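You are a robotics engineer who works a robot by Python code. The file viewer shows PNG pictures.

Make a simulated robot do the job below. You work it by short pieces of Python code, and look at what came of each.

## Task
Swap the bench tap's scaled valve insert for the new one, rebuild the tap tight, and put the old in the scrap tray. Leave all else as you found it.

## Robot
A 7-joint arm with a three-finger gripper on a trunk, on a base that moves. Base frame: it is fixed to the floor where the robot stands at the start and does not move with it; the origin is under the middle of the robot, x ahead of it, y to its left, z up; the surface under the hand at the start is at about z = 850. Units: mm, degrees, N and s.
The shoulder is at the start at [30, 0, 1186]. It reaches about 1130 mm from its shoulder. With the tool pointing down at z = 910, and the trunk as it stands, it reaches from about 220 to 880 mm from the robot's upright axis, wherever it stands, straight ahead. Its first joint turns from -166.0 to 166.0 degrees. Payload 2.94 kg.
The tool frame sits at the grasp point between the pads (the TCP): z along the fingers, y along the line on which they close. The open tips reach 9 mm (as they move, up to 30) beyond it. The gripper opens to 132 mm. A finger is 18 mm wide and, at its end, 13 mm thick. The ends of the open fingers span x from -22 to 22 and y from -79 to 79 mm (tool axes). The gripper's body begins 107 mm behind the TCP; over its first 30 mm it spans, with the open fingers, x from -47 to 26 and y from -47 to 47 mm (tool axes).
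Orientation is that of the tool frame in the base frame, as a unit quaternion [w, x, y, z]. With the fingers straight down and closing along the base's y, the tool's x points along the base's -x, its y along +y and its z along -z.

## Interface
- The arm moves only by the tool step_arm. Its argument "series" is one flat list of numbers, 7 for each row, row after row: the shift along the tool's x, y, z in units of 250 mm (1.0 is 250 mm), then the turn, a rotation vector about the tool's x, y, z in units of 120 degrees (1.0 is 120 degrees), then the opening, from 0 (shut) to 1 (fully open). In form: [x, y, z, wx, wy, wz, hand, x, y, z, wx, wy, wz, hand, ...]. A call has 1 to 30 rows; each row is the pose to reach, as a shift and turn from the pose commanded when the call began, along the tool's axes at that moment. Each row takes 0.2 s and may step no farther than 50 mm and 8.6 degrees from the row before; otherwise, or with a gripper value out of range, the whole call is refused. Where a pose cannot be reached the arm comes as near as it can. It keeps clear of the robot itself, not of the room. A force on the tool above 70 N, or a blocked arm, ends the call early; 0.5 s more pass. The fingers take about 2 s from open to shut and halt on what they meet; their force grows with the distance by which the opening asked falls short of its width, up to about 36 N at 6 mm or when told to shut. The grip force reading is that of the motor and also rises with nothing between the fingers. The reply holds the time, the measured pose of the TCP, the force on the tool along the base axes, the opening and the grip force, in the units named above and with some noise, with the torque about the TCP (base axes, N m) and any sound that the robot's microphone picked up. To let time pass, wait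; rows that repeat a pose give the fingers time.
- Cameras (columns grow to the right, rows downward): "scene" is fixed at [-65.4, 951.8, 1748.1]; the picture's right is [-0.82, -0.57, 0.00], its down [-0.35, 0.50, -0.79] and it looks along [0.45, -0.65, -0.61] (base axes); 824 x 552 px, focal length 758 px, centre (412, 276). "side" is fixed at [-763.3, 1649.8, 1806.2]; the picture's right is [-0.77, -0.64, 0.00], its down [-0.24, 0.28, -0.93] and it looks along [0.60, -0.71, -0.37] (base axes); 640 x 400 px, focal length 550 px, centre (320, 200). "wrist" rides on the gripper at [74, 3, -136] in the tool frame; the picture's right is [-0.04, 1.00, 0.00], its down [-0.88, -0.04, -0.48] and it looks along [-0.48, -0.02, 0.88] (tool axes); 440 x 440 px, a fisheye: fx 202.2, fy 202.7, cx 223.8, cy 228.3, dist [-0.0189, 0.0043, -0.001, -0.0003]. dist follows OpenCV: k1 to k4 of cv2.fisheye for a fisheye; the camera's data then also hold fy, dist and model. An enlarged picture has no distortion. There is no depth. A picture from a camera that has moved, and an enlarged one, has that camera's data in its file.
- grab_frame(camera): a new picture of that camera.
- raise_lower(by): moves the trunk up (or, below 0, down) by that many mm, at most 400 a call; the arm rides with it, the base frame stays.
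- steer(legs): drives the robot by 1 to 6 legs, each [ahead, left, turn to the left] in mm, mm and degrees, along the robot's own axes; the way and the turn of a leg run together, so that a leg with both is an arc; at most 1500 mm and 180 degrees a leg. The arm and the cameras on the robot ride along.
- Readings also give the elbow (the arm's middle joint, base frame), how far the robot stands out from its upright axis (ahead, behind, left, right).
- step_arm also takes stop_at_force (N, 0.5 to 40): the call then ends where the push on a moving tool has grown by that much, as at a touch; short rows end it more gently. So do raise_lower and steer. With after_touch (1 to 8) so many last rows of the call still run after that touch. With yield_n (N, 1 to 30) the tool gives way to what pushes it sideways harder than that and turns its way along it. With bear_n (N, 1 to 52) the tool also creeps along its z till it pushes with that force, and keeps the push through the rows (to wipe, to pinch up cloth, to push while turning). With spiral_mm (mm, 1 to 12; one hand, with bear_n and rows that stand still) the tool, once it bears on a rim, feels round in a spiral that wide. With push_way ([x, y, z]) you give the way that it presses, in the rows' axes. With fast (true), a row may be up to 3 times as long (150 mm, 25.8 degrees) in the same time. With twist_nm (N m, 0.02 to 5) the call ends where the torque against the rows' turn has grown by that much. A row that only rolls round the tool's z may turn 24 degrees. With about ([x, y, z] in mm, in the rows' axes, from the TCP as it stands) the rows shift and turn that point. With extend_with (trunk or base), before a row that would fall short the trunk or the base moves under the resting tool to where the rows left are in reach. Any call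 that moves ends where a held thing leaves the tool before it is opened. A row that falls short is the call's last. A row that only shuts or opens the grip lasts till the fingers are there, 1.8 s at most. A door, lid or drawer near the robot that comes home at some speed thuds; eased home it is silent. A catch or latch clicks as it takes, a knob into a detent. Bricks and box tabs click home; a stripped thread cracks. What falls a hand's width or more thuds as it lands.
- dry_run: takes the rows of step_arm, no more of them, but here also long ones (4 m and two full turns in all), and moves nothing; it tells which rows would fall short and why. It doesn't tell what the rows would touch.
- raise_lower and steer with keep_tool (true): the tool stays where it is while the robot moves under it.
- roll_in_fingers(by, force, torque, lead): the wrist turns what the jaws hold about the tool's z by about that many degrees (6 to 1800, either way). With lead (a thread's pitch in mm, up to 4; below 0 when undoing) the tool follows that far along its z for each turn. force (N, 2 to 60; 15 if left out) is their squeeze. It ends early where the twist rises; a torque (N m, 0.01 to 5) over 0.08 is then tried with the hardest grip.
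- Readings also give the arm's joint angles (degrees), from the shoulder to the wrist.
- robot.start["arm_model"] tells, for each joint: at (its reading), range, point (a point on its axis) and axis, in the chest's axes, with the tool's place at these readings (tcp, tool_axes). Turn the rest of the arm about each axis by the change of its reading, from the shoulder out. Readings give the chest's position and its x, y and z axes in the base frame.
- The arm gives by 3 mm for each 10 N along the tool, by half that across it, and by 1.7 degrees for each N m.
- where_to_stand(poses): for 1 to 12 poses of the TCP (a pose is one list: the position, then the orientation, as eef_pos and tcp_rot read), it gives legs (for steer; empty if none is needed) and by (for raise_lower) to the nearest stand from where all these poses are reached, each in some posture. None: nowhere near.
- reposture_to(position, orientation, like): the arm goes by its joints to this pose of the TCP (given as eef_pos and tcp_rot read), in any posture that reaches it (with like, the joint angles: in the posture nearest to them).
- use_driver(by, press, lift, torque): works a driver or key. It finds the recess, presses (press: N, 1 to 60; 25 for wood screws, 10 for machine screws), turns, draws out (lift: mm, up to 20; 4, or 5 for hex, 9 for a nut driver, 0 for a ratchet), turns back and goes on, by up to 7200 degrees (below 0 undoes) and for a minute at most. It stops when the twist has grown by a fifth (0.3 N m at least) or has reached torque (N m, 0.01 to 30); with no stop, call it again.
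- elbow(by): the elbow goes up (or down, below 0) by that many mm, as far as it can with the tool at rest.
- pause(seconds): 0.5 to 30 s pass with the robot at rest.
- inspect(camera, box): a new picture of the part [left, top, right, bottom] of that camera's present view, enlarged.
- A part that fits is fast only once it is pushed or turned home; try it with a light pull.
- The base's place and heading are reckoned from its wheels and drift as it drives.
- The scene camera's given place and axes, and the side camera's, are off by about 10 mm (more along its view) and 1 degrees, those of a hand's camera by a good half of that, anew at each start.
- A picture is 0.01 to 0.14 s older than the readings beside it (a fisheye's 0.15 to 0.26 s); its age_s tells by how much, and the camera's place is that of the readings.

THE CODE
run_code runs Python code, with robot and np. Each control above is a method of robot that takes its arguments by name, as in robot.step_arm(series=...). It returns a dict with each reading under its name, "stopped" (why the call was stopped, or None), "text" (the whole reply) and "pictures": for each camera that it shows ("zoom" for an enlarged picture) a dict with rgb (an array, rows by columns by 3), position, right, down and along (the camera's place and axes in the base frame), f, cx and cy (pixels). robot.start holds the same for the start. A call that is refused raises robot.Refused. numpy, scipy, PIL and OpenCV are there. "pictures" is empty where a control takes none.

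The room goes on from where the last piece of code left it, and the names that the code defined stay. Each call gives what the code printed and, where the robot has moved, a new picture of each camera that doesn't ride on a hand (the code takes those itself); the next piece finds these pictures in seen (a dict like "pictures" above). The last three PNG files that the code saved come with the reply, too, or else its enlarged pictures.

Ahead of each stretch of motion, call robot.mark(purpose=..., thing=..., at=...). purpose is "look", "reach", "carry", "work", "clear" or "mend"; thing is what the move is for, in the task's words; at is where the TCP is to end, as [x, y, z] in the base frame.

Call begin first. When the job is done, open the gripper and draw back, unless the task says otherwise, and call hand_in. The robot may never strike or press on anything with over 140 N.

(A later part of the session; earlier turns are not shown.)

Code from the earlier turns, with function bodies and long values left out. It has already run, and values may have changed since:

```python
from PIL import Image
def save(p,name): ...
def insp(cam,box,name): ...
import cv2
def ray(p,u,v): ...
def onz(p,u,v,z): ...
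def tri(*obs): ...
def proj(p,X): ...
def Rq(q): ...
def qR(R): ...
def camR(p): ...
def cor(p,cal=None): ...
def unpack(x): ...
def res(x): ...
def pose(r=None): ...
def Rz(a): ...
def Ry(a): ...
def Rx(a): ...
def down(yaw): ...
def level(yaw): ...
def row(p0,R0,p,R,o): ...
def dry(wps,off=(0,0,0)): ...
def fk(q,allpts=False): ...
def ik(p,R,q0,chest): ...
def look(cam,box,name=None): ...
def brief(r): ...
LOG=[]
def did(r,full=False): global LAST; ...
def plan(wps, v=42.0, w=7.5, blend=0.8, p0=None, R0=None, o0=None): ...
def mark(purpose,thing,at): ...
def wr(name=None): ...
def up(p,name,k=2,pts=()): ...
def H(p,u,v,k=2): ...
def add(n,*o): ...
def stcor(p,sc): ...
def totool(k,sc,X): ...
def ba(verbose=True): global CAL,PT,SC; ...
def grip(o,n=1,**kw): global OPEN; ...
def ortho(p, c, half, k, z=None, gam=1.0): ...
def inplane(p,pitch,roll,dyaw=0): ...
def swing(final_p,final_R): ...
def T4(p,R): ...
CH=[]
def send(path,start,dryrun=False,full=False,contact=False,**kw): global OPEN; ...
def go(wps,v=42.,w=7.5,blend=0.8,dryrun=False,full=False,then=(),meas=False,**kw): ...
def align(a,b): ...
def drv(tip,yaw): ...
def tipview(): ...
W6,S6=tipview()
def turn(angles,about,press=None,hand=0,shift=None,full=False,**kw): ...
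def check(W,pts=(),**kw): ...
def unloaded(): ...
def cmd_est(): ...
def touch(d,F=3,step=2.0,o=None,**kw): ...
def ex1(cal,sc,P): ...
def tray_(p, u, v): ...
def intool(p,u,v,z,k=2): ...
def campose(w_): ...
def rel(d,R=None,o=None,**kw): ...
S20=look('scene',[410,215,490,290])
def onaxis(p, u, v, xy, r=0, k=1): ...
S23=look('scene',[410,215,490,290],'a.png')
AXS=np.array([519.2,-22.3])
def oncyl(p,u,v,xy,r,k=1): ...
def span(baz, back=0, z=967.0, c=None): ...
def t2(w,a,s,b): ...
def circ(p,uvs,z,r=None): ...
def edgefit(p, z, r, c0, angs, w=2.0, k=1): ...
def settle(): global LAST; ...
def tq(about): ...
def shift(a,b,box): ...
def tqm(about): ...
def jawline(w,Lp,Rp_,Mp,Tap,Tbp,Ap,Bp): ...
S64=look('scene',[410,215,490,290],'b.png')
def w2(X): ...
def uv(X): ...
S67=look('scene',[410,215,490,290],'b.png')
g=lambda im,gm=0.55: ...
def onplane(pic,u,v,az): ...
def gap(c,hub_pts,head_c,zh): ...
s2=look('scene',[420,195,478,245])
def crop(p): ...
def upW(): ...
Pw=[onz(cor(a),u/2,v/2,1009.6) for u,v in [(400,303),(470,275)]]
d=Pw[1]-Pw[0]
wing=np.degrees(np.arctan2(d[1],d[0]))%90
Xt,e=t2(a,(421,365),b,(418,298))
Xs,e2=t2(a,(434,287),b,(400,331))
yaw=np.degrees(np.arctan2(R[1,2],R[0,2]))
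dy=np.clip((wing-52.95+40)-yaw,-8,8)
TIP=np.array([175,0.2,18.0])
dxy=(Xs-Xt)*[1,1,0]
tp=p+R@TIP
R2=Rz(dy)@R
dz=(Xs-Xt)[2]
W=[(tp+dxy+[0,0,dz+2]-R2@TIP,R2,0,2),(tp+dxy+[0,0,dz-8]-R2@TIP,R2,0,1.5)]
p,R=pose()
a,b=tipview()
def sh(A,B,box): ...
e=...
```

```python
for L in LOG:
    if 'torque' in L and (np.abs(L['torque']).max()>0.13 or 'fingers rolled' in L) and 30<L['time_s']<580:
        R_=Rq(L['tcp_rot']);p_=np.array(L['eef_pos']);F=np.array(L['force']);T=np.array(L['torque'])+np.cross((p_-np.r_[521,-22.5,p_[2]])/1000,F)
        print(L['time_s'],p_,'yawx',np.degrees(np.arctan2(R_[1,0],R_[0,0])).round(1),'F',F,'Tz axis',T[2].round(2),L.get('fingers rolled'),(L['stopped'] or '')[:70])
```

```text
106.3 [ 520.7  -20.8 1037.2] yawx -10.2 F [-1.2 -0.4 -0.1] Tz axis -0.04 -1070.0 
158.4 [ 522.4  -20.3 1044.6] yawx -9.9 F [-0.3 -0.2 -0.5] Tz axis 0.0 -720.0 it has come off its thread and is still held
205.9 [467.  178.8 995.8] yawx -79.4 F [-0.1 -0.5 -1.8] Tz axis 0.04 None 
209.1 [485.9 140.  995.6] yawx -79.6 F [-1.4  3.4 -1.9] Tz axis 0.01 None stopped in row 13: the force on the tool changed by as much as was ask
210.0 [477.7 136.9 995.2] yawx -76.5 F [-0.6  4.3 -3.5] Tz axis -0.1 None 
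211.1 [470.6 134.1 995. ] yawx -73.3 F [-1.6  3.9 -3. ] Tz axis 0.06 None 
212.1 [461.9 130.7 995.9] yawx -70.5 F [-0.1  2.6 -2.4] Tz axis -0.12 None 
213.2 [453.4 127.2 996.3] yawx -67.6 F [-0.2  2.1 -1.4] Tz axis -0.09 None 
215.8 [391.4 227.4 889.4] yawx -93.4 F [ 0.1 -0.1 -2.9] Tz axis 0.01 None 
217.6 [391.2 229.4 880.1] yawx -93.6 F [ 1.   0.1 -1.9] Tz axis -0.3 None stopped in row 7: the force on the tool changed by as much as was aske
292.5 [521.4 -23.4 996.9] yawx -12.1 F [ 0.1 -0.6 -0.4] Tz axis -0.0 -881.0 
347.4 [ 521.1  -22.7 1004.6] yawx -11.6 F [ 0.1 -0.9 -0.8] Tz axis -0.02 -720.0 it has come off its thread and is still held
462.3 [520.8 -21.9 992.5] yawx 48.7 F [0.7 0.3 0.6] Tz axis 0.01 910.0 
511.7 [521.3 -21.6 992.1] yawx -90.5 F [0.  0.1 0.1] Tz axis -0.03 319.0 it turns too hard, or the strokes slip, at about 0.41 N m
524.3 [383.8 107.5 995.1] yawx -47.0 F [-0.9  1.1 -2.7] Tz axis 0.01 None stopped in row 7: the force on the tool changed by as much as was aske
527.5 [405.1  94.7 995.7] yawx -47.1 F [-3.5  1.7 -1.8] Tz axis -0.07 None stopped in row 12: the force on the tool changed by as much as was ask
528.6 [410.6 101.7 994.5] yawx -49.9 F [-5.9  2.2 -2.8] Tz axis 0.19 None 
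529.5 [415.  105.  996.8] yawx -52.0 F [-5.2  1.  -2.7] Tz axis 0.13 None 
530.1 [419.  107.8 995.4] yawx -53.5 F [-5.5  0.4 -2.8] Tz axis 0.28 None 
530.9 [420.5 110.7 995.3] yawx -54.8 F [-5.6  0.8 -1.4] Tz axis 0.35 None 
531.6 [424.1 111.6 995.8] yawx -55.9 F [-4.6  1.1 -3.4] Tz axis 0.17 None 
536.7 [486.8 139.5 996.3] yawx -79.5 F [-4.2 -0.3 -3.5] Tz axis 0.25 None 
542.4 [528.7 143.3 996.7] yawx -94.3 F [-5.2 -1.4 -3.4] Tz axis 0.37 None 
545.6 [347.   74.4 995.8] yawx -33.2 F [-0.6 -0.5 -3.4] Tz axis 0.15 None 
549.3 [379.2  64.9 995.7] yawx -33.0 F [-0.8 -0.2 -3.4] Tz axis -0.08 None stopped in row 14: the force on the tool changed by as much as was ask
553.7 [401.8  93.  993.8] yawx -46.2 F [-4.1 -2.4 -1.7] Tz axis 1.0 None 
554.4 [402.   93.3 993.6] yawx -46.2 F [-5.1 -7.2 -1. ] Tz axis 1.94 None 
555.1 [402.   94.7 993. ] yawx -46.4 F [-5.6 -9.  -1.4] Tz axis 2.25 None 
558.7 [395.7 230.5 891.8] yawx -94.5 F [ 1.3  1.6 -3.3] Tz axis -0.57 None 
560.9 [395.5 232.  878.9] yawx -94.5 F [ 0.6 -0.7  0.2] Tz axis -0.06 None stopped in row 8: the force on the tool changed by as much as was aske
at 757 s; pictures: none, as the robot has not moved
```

```python
p,R=pose()
mark('work','screw',drv(p+R@TIP,-50)[0])
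r=turn([-1.5*i for i in range(1,29)],TIP,18,twist_nm=0.25,full=True)
a,b=tipview()
for nm,box in dict(wall=(90,230,195,300),hubfront=(335,385,465,420),head=(362,344,440,376),lever=(520,235,615,320)).items():
    try: print(nm,sh(S6,b,box))
    except Exception as e: print(nm,'fail')
```

```text
time_s: 764.6
eef_pos: [507.0, -9.4, 1178.8]
tcp_rot: [0.647, 0.303, 0.635, -0.295]
force: [-1.2, -2.1, 15.4]
torque: [-0.32, 0.03, 0.19]
opening: 32.8
finger_force: 36.3
joint angles: [-53.8, -14.3, 88.7, 61.9, 99.9, -100.1, -41.7]
elbow: [145.7, -64.4, 1447.2]
joints allow a turn about the tool's z of: [210.0, -140.0]
trunk travel left (down, up): [-275.0, 265.0]
robot x, y, heading: [17.8, -200.2, 0.4]
stands out: [532.0, 277.0, 461.0, 270.0]
chest position: [19.8, -198.6, 1210.5]
chest axes: [[1.0, 0.0049, -0.0012], [-0.005, 1.0, -0.0026], [0.0011, 0.0026, 1.0]]
   point [ 522.25  -22.52 1004.03] torque about it [0.25 0.06 0.24] yaw z/x -50.0 8.7
wall (array([-0.17,  0.34]), 0.991)
hubfront (array([1.25, 2.06]), 0.766)
head (array([0.25, 1.33]), 0.942)
lever fail
at 765 s; pictures: scene, side, a.png, b.png
```

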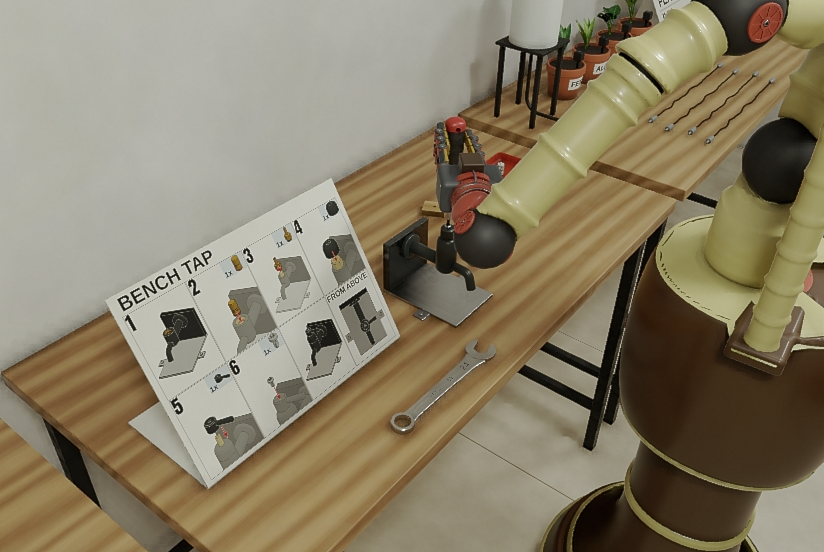

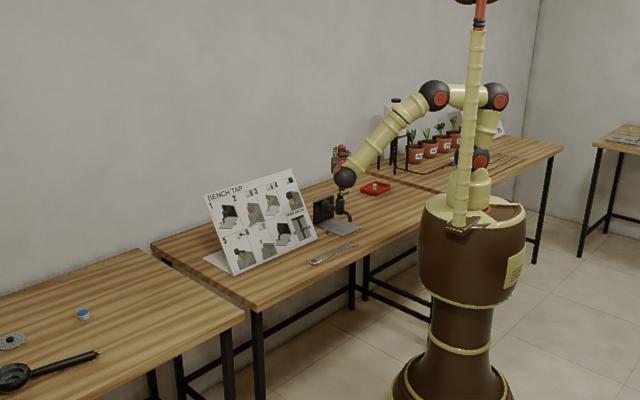

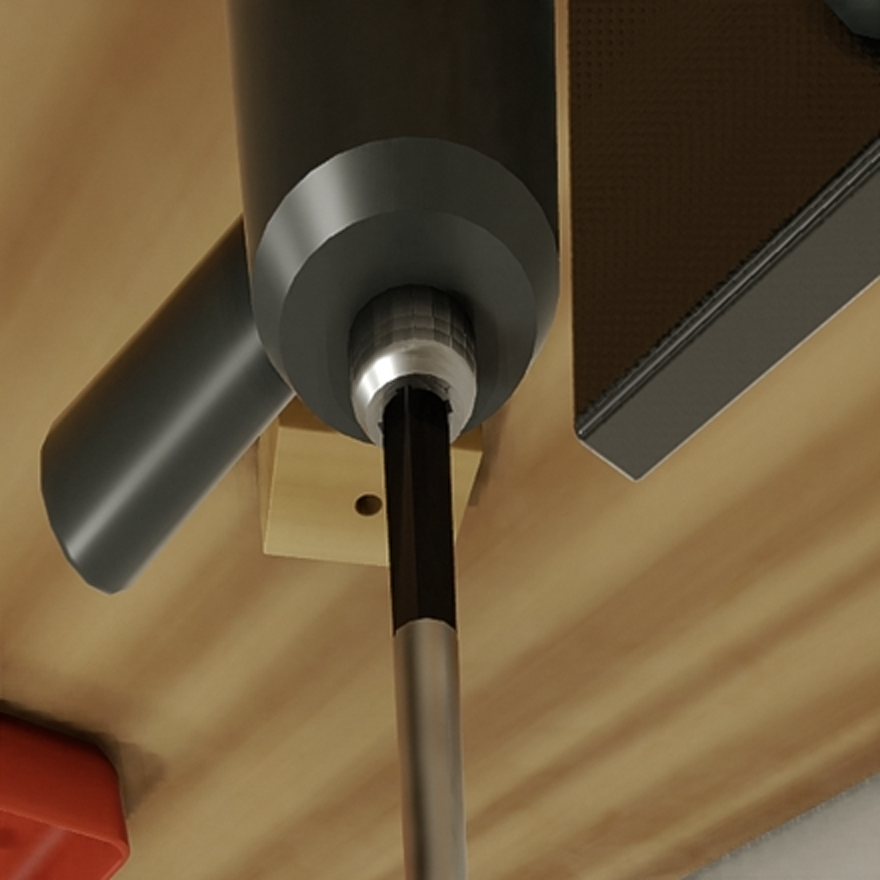

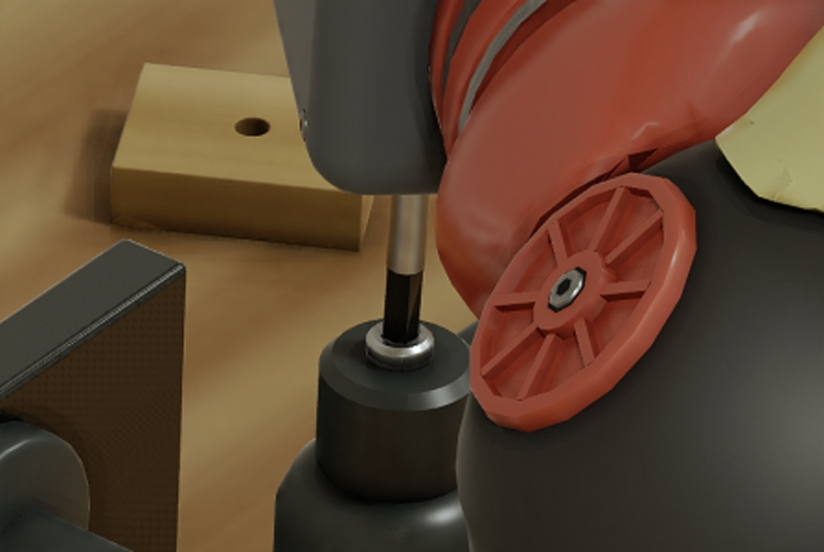

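```python
p,R=pose()
mark('work','screw',drv(p+R@TIP+[0,0,7],42)[0])
ang=[0,0]+[8.3*i for i in range(1,11)]+[91.5]
sh_=[(0,0,8),(0,0,14)]+[(0.1*i,0.15*i,15) for i in range(10)]+[(1.2,1.8,13.5)]
r=turn(ang,TIP,shift=sh_)
r=settle()
a,b=tipview()
for nm,box in dict(wall=(90,230,195,300),hubfront=(335,385,465,420),head=(362,344,440,376),lever=(520,235,615,320)).items():
    try: print(nm,sh(S6,b,box))
    except Exception as e: print(nm,'fail')
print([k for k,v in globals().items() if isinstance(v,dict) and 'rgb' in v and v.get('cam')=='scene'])
```

```text
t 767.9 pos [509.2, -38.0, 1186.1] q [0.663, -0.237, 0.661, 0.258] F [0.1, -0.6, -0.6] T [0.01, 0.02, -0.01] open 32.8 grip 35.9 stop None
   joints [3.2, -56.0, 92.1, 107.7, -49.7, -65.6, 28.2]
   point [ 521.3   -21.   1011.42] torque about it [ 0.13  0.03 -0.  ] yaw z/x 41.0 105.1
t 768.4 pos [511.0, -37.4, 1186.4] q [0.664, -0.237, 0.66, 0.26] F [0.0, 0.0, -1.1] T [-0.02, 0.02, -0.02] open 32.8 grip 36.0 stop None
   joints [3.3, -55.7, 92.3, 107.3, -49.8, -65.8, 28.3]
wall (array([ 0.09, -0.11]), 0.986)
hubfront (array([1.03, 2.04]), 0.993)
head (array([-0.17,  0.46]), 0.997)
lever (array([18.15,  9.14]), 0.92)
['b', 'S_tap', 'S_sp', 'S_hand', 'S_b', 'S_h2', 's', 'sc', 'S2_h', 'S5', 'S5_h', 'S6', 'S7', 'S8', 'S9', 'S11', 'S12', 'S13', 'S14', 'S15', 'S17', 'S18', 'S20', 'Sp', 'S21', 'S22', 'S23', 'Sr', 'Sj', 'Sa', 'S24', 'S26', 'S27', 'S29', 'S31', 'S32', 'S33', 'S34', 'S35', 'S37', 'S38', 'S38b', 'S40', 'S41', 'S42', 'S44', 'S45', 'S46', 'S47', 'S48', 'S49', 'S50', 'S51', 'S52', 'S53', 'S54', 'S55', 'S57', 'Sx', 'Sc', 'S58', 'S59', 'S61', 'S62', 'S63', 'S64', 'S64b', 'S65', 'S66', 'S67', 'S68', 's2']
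at 768 s; pictures: scene, side, a.png, b.png
```

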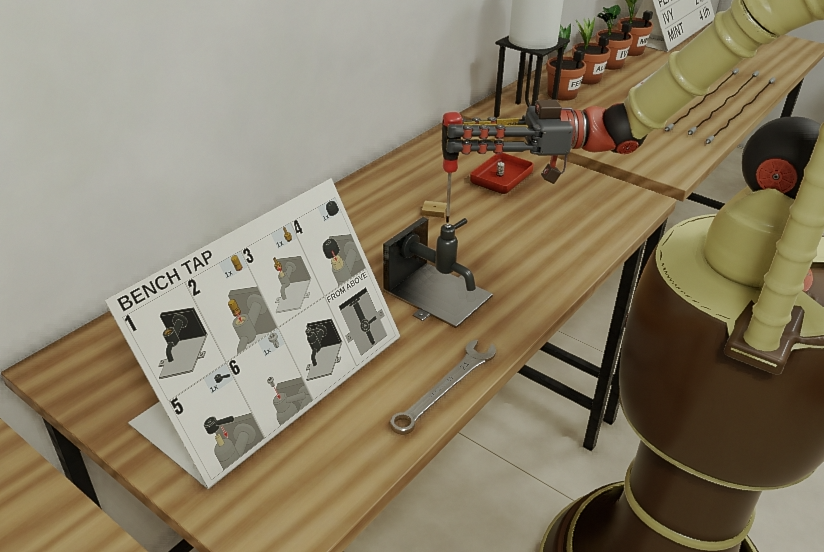

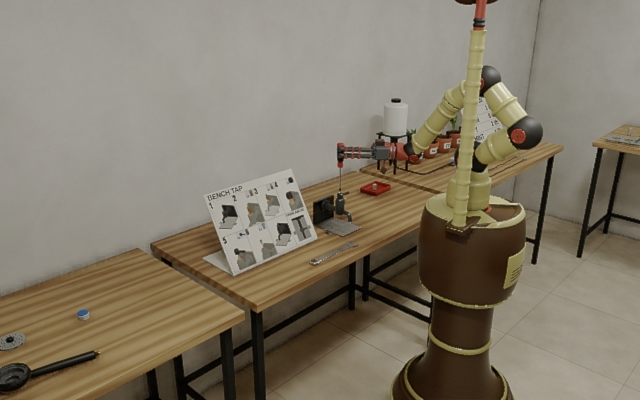

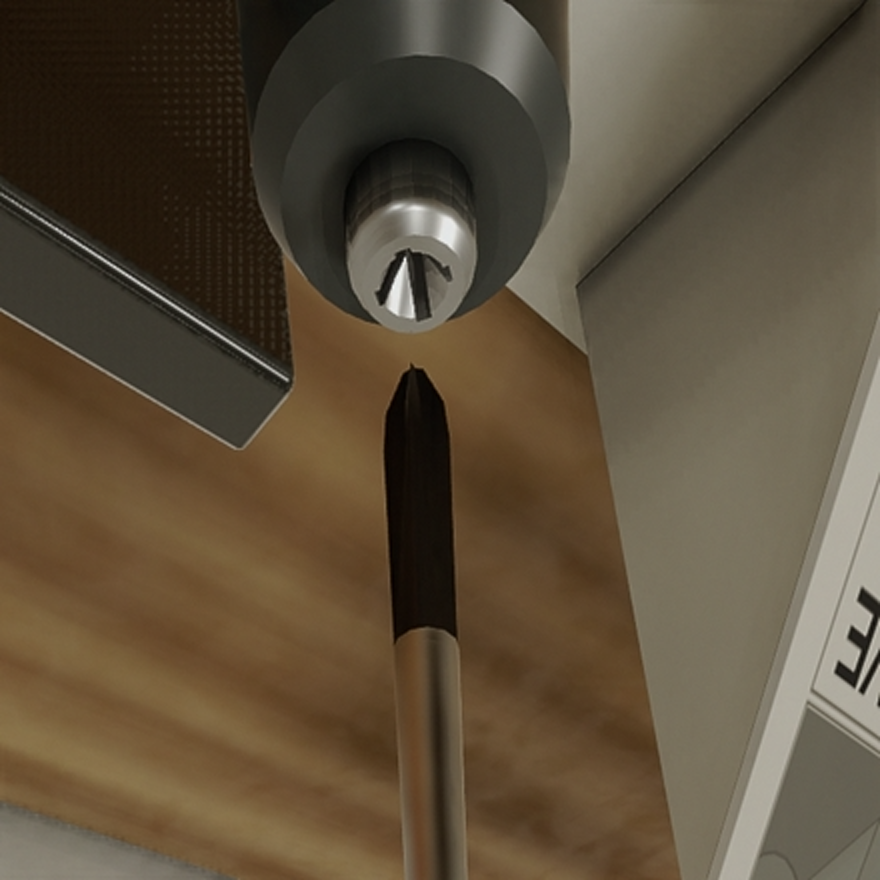

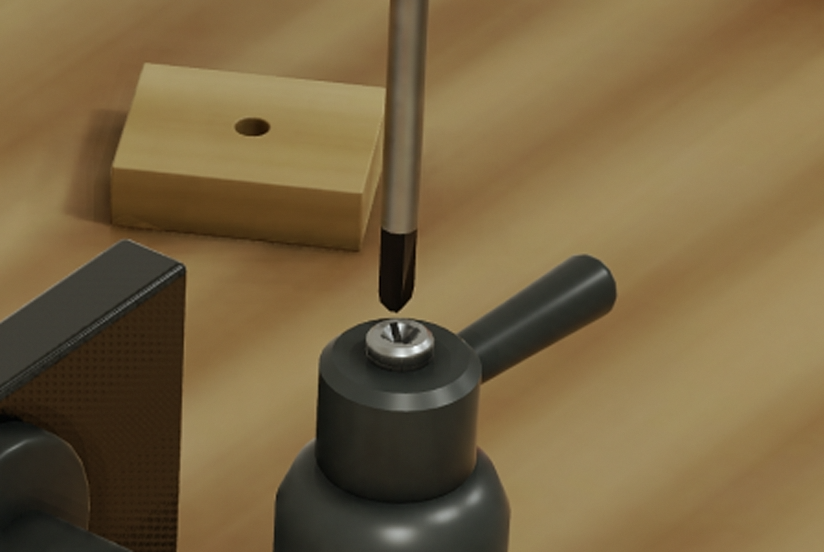

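```python
names=[k for k,v in globals().items() if isinstance(v,dict) and 'rgb' in v and v.get('cam')=='scene' and k[0]=='S']
tiles=[]
for k in names:
    v=globals()[k];im=cv2.resize(v['rgb'],(165,110),interpolation=cv2.INTER_AREA).copy()
    cv2.putText(im,f"{k} {v['f']:.0f}",(2,12),cv2.FONT_HERSHEY_SIMPLEX,0.4,(255,255,0),1);cv2.putText(im,f"{v['cx']:.0f},{v['cy']:.0f}",(2,105),cv2.FONT_HERSHEY_SIMPLEX,0.4,(255,255,0),1);tiles.append(im)
while len(tiles)%8: tiles.append(tiles[0]*0)
Image.fromarray(np.concatenate([np.concatenate(tiles[i:i+8],1) for i in range(0,len(tiles),8)],0)).save('t.png')
```

```text
at 768 s; pictures: t.png
```

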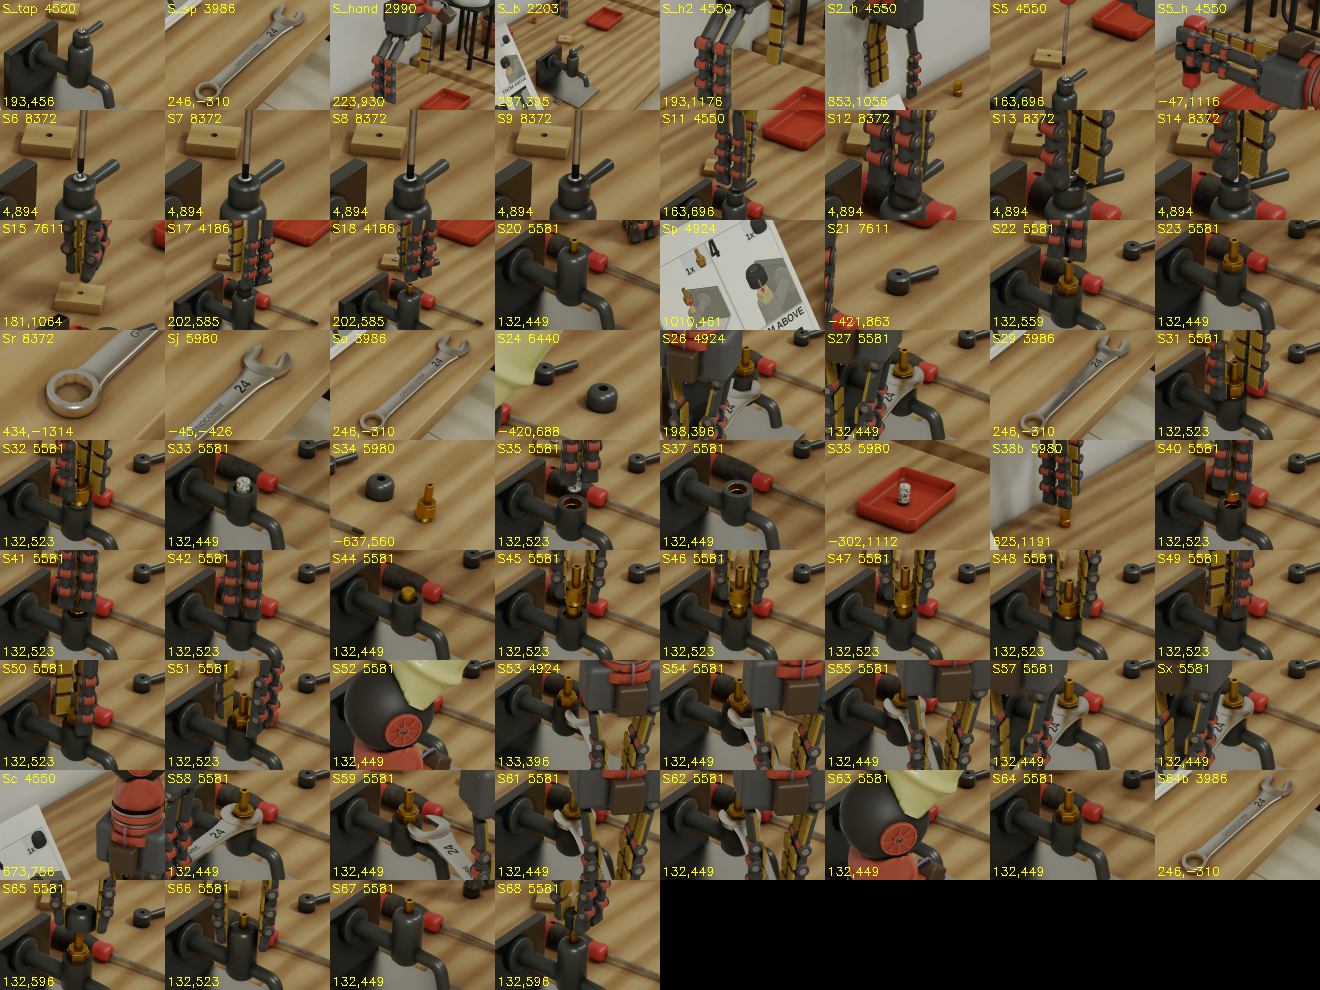

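```python
for A,B in ((S23,S64),(S20,S67)):
    for nm,box in dict(wall=(170,20,280,110),spindle=(360,70,435,135),cover=(330,170,470,215)).items():
        try: print(nm,sh(A,B,box))
        except Exception as e: print(nm,'fail')
def cr(p): return cv2.resize(g(p['rgb'][60:290,310:480],0.7),None,fx=2,fy=2,interpolation=cv2.INTER_CUBIC)
Image.fromarray(np.concatenate([cr(S23),cr(S64),cr(S20),cr(S67)],1)).save('cmp.png')
for k in ('S7','S8','S9'):
    for nm,box in dict(wall=(90,230,195,300),hubfront=(335,385,465,420),head=(362,344,440,376),lever=(520,235,615,320)).items():
        try: print(k,nm,sh(S6,globals()[k],box))
        except Exception as e: print(nm,'fail')
```

```text
wall (array([-0.07,  0.02]), 0.999)
spindle (array([-0.06,  0.19]), 0.994)
cover (array([0.06, 0.09]), 0.907)
wall (array([ 0.03, -0.03]), 0.999)
spindle (array([-0.07,  0.22]), 0.993)
cover (array([1.01, 1.71]), 0.998)
S7 wall (array([-0.04,  0.05]), 1.0)
S7 hubfront (array([-0.02,  0.05]), 1.0)
S7 head (array([-0.2 ,  0.67]), 0.979)
S7 lever (array([-0.21, -0.12]), 1.0)
S8 wall (array([-0.02, -0.02]), 1.0)
S8 hubfront (array([-0.31,  0.03]), 0.966)
S8 head (array([-0.42,  0.77]), 0.976)
S8 lever (array([-1.53, -0.64]), 0.998)
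S9 wall (array([-0.02, -0.03]), 0.999)
S9 hubfront (array([-2.25, -0.01]), 0.748)
S9 head (array([-0.81,  0.8 ]), 0.939)
S9 lever (array([-2.52, -1.15]), 0.974)
at 768 s; pictures: cmp.png
```

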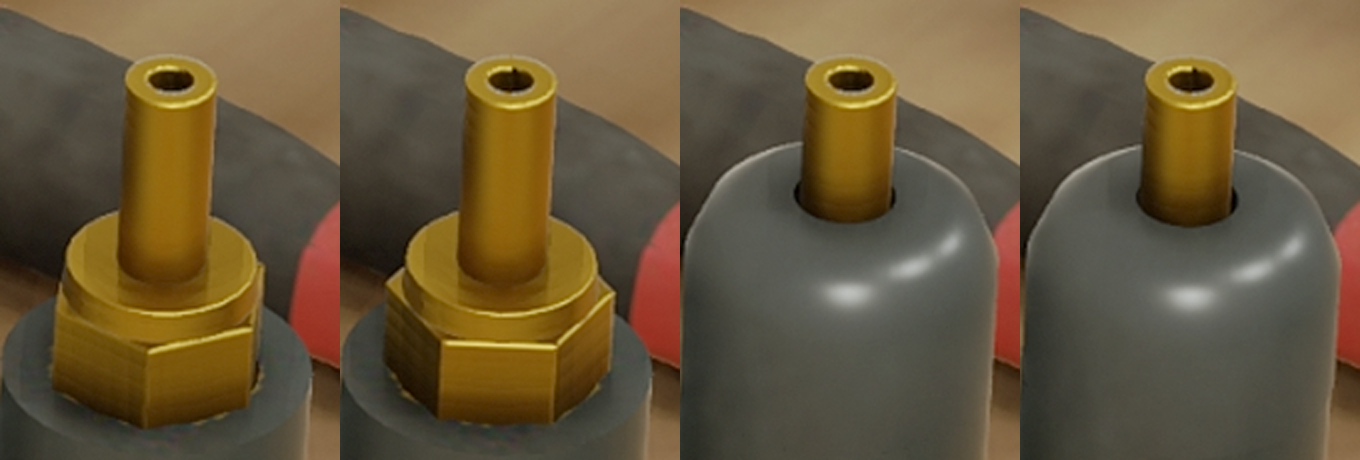

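```python
Pw=[onz(cor(a),u/2,v/2,1009.6) for u,v in [(378,298),(451,274)]];d=Pw[1]-Pw[0];wing=np.degrees(np.arctan2(d[1],d[0]))%90;print('wing',wing)
Xt,e=t2(a,(414,367),b,(396,311));Xs,e2=t2(a,(413,284),b,(400,332));print(Xs-Xt,e,e2)
p,R=pose();print(R.T@(Xt-p));yaw=np.degrees(np.arctan2(R[1,2],R[0,2]));dy=np.clip((wing-52.95+40)-yaw,-8,8);print(yaw,dy)
dxy=(Xs-Xt)*[1,1,0]
tp=p+R@TIP;R2=Rz(dy)@R
dz=(Xs-Xt)[2]
W=[(tp+dxy+[0,0,dz+2]-R2@TIP,R2,0,2),(tp+dxy+[0,0,dz-8]-R2@TIP,R2,0,1.5)]
mark('work','screw',tp+dxy+[0,0,dz-3]-R2@TIP)
r=go(W,meas=True,stop_at_force=5,blend=0.1,full=True);CH.clear()
a,b=tipview()
```

```text
wing 53.51323465486627
[-0.82 -0.28 -3.85] [0.0, 0.0] [0.1, 0.1]
[173.47   0.01  14.19]
41.13638708913372 -0.5731524342674561
8 rows
time_s: 770.5
eef_pos: [509.0, -37.5, 1180.3]
tcp_rot: [0.664, -0.236, 0.662, 0.254]
force: [-0.4, -1.3, -0.1]
torque: [-0.08, -0.05, 0.04]
opening: 32.8
finger_force: 35.5
joint angles: [2.8, -55.5, 92.9, 107.3, -48.6, -65.8, 27.1]
elbow: [29.4, -201.7, 1490.6]
joints allow a turn about the tool's z of: [160.0, -200.0]
trunk travel left (down, up): [-275.0, 265.0]
robot x, y, heading: [17.8, -200.2, 0.4]
stands out: [534.0, 277.0, 270.0, 270.0]
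chest position: [17.8, -199.8, 1211.0]
chest axes: [[1.0, 0.005, -0.0015], [-0.005, 1.0, -0.001], [0.0015, 0.0011, 1.0]]
stopped in row 8: the force on the tool changed by as much as was asked; the commanded pose now lies on the row's line, as far along as the tool got
at 771 s; pictures: scene, side, a.png, b.png
```

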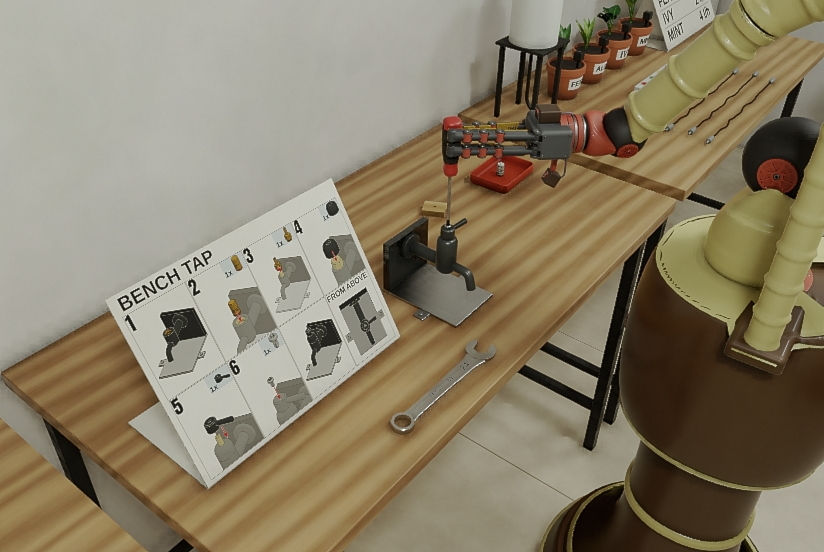

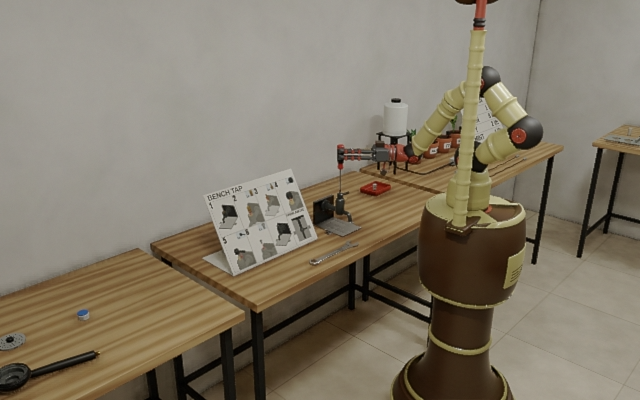

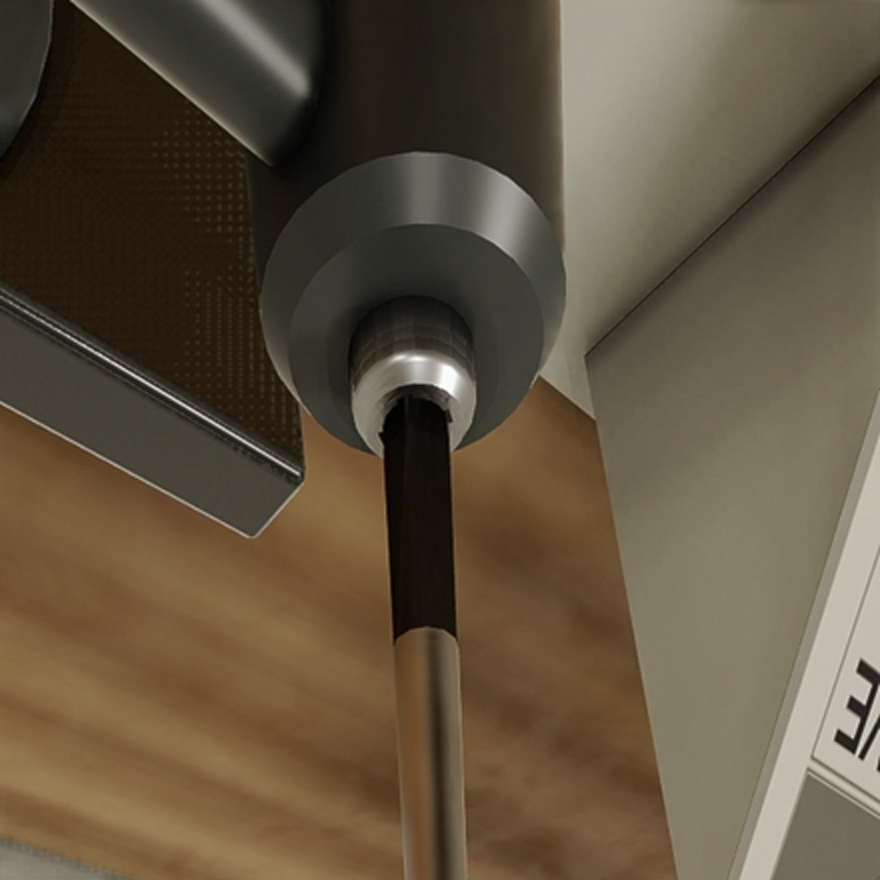

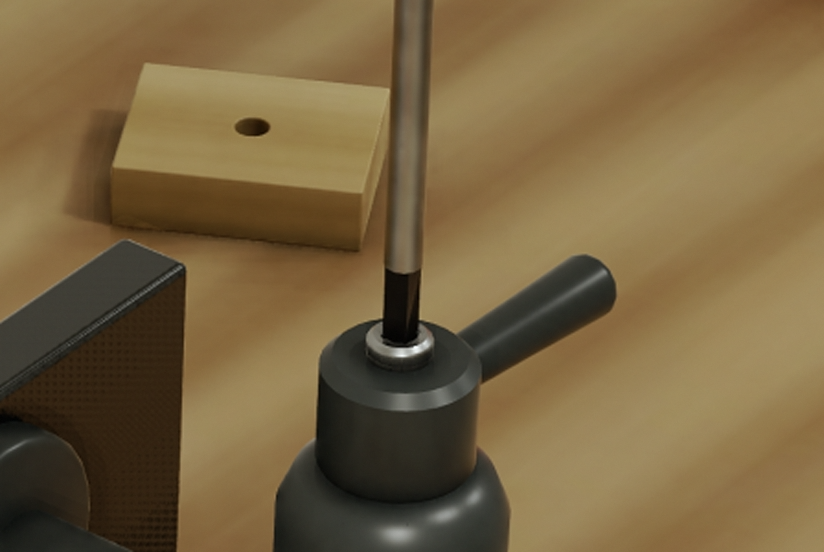

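```python
TIP=np.array([174,0.1,16.0])
p,R=pose()
mark('work','screw',drv(p+R@TIP,15)[0])
r=turn([0,0]+[-1.5*i for i in range(1,29)],TIP,20,twist_nm=0.4,full=True)
a,b=tipview()
for nm,box in dict(wall=(90,230,195,300),hubfront=(335,385,465,420),head=(362,344,440,376),lever=(520,235,615,320)).items():
    try: print(nm,sh(S6,b,box))
    except Exception as e: print(nm,'fail')
```

```text
time_s: 780.3
eef_pos: [503.1, -25.4, 1178.9]
tcp_rot: [0.715, -0.019, 0.698, 0.037]
force: [-1.0, 0.0, 2.4]
torque: [-0.12, 0.21, 0.11]
opening: 32.8
finger_force: 35.9
joint angles: [-39.1, -57.0, 92.0, 110.9, 39.6, -64.0, -19.5]
elbow: [25.6, -215.8, 1492.0]
joints allow a turn about the tool's z of: [190.0, -160.0]
trunk travel left (down, up): [-275.0, 265.0]
robot x, y, heading: [17.8, -200.2, 0.4]
stands out: [517.0, 277.0, 270.0, 270.0]
chest position: [17.5, -199.5, 1210.8]
chest axes: [[1.0, 0.0051, -0.0013], [-0.0051, 1.0, -0.0013], [0.0013, 0.0013, 1.0]]
stopped in row 28: the torque grew by the amount asked; the commanded pose is now the measured one
   point [ 523.04  -19.45 1005.41] torque about it [-0.13  0.08  0.1 ] yaw z/x 4.5 48.9
wall (array([ 0.03, -0.01]), 0.998)
hubfront (array([0.54, 2.12]), 0.974)
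head (array([-0.35,  1.34]), 0.977)
lever (array([ 18.68, -24.74]), 0.5)
at 780 s; pictures: scene, side, a.png, b.png
```

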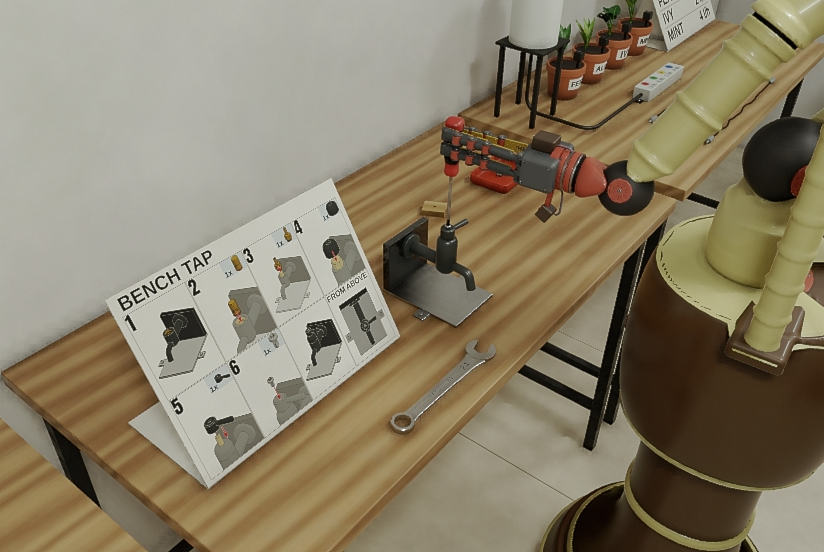

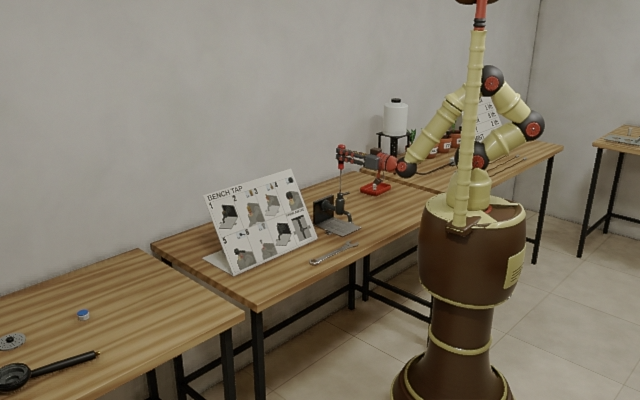

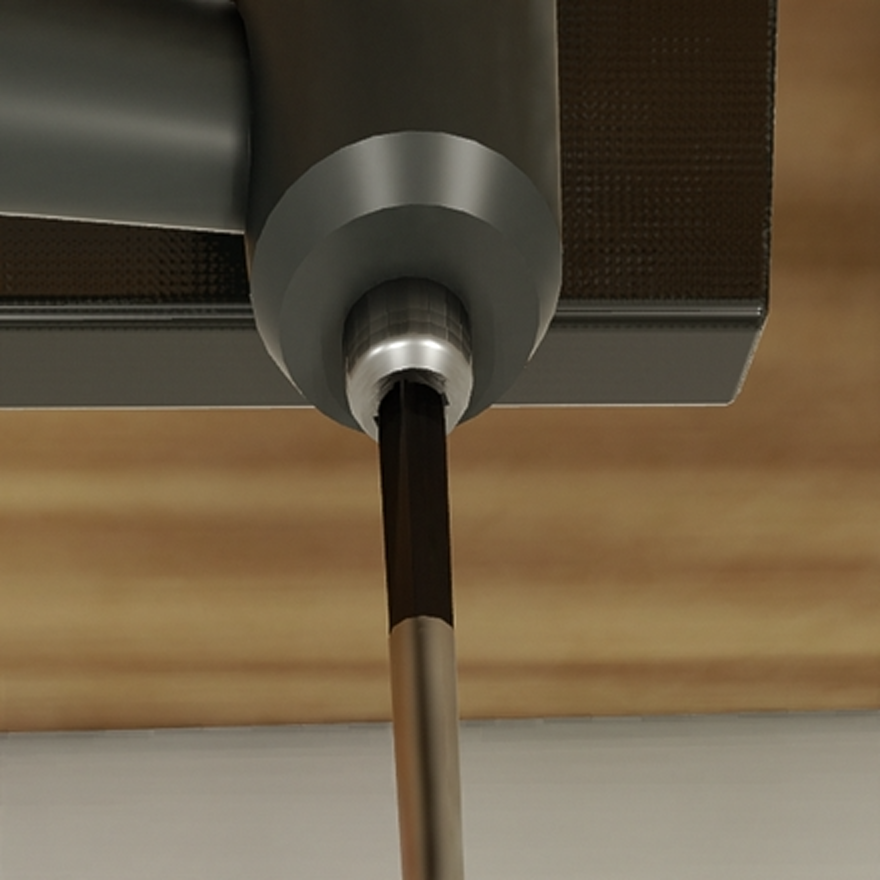

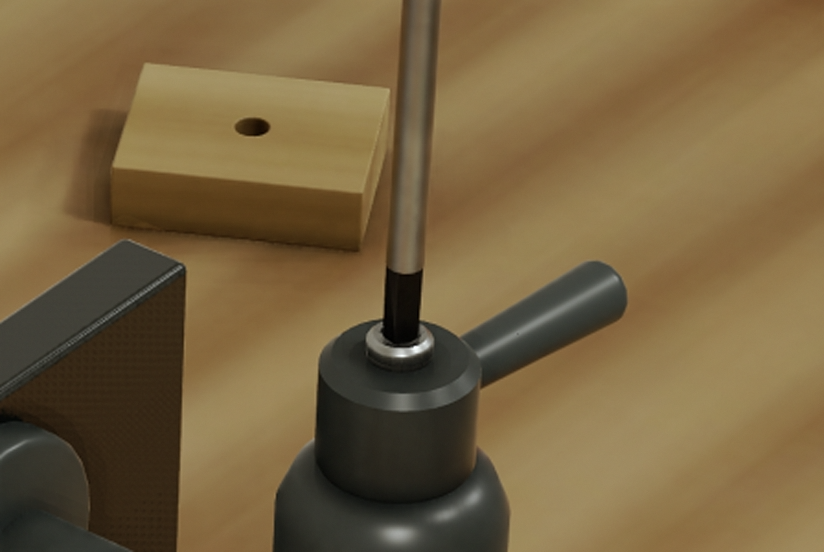

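```python
def leveraz(pic,u,v):
    X=onz(cor(pic),u,v,997.7);d=X[:2]-AXS;return np.degrees(np.arctan2(d[1],d[0])).round(1),np.hypot(*d).round(1)
def levtip(pic):
    # centroid of the dark end of the lever's arm
    im=pic['rgb'].astype(float);m=(im[...,0]-im[...,2]<22)&(im.mean(2)<170)
    yy,xx=np.nonzero(m[215:360,490:660]);yy=yy+215;xx=xx+490
    d=np.hypot(xx-400,(yy-390)*1.0);k=d>d.max()-45
    return xx[k].mean(),yy[k].mean()
print(leveraz(S6,*levtip(S6)),leveraz(b,*levtip(b)))
p,R=pose()
mark('mend','lever',drv(p+R@TIP,25)[0])
r=turn([0,2,4,6]+[6+0.3*i for i in range(1,27)],TIP,16)
a,b=tipview();print(leveraz(b,*levtip(b)))
```

```text
(np.float64(-93.4), np.float64(47.6)) (np.float64(-101.7), np.float64(47.1))
t 786.6 pos [503.3, -31.0, 1177.5] q [0.711, -0.1, 0.685, 0.12] F [-2.2, -0.7, 15.8] T [0.03, 0.08, -0.26] open 32.8 grip 36.0 stop None
   joints [-23.1, -61.1, 92.7, 114.7, 6.5, -59.0, -2.2]
   point [ 524.04  -20.14 1004.34] torque about it [-0.02  0.03 -0.27] yaw z/x 17.9 46.5
(np.float64(-100.8), np.float64(47.1))
at 787 s; pictures: scene, side, a.png, b.png
```

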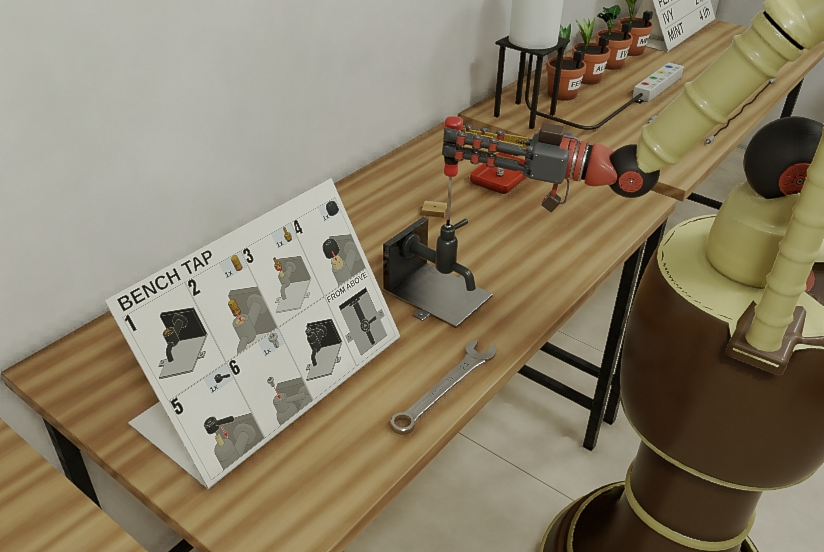

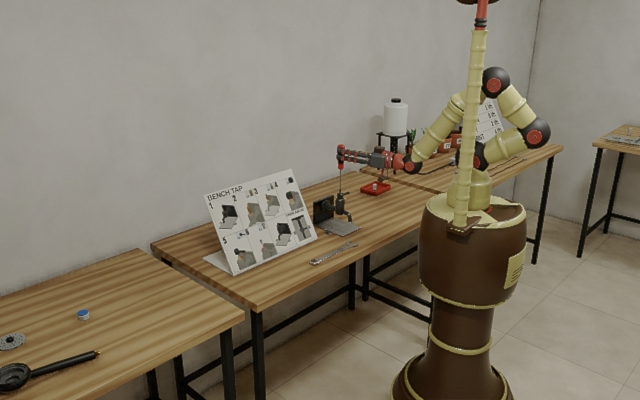

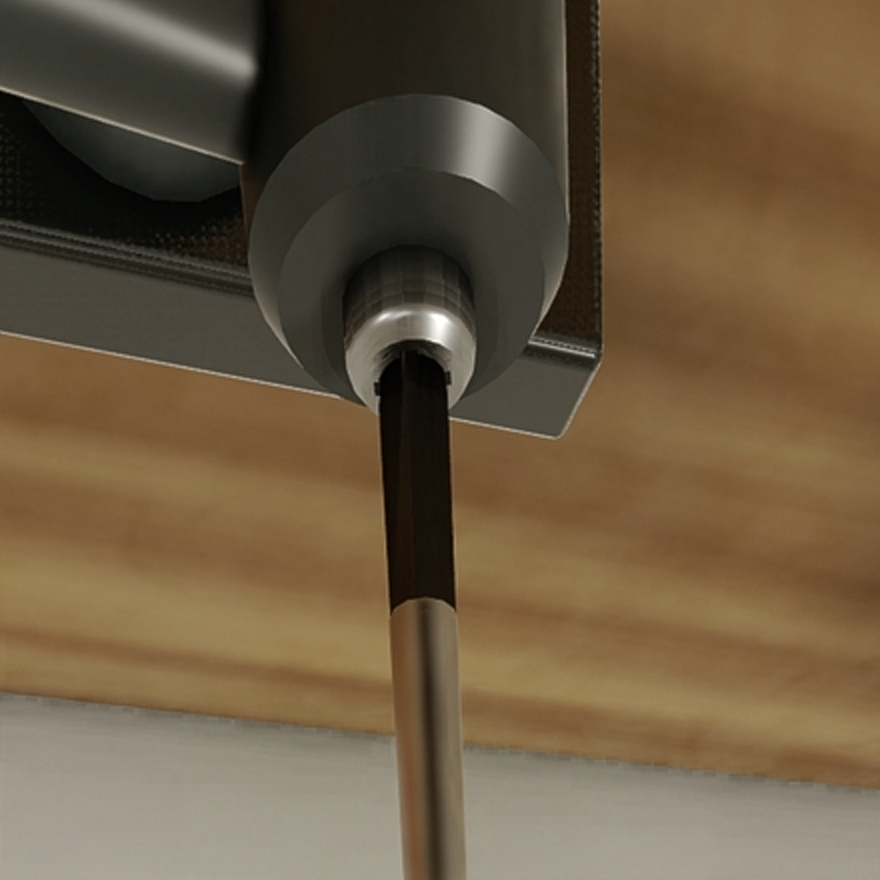

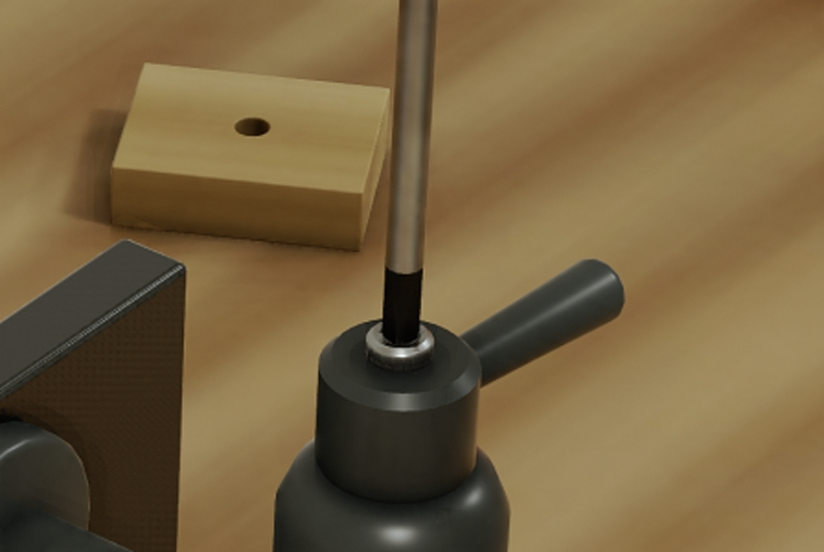

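```python
TIP=np.array([173.5,0.0,13.0])
for k in range(3):
    r=turn([0.15*i for i in range(1,31)],TIP,16)
    a,b=tipview();az=leveraz(b,*levtip(b));print(az)
    if az[0]>-93.2 or r['stopped']: break
```

```text
t 793.0 pos [504.0, -33.0, 1178.7] q [0.709, -0.125, 0.678, 0.148] F [-1.3, -0.3, 15.1] T [0.19, -0.04, -0.22] open 32.8 grip 36.0 stop None
   joints [-17.3, -61.0, 93.0, 114.7, -5.4, -59.7, 4.4]
   point [ 522.39  -21.08 1006.1 ] torque about it [ 0.06  0.01 -0.23] yaw z/x 22.2 47.7
(np.float64(-98.9), np.float64(47.4))
t 799.4 pos [503.7, -35.6, 1177.6] q [0.704, -0.151, 0.671, 0.175] F [-1.9, 0.1, 15.1] T [0.19, -0.01, -0.14] open 32.8 grip 35.8 stop None
   joints [-11.7, -59.9, 93.1, 113.8, -16.9, -61.2, 10.4]
   point [ 521.82  -22.18 1005.08] torque about it [-0.03 -0.06 -0.17] yaw z/x 26.6 49.4
(np.float64(-97.1), np.float64(47.6))
t 805.9 pos [508.1, -35.4, 1178.4] q [0.693, -0.178, 0.667, 0.207] F [-0.2, 0.8, 15.8] T [0.18, -0.04, -0.19] open 32.8 grip 36.3 stop None
   joints [-6.0, -57.6, 92.7, 111.9, -28.5, -63.1, 16.8]
   point [ 523.36  -20.02 1005.77] torque about it [-0.2   0.17 -0.21] yaw z/x 31.6 63.9
(np.float64(-95.2), np.float64(47.7))
at 806 s; pictures: scene, side, a.png, b.png
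```

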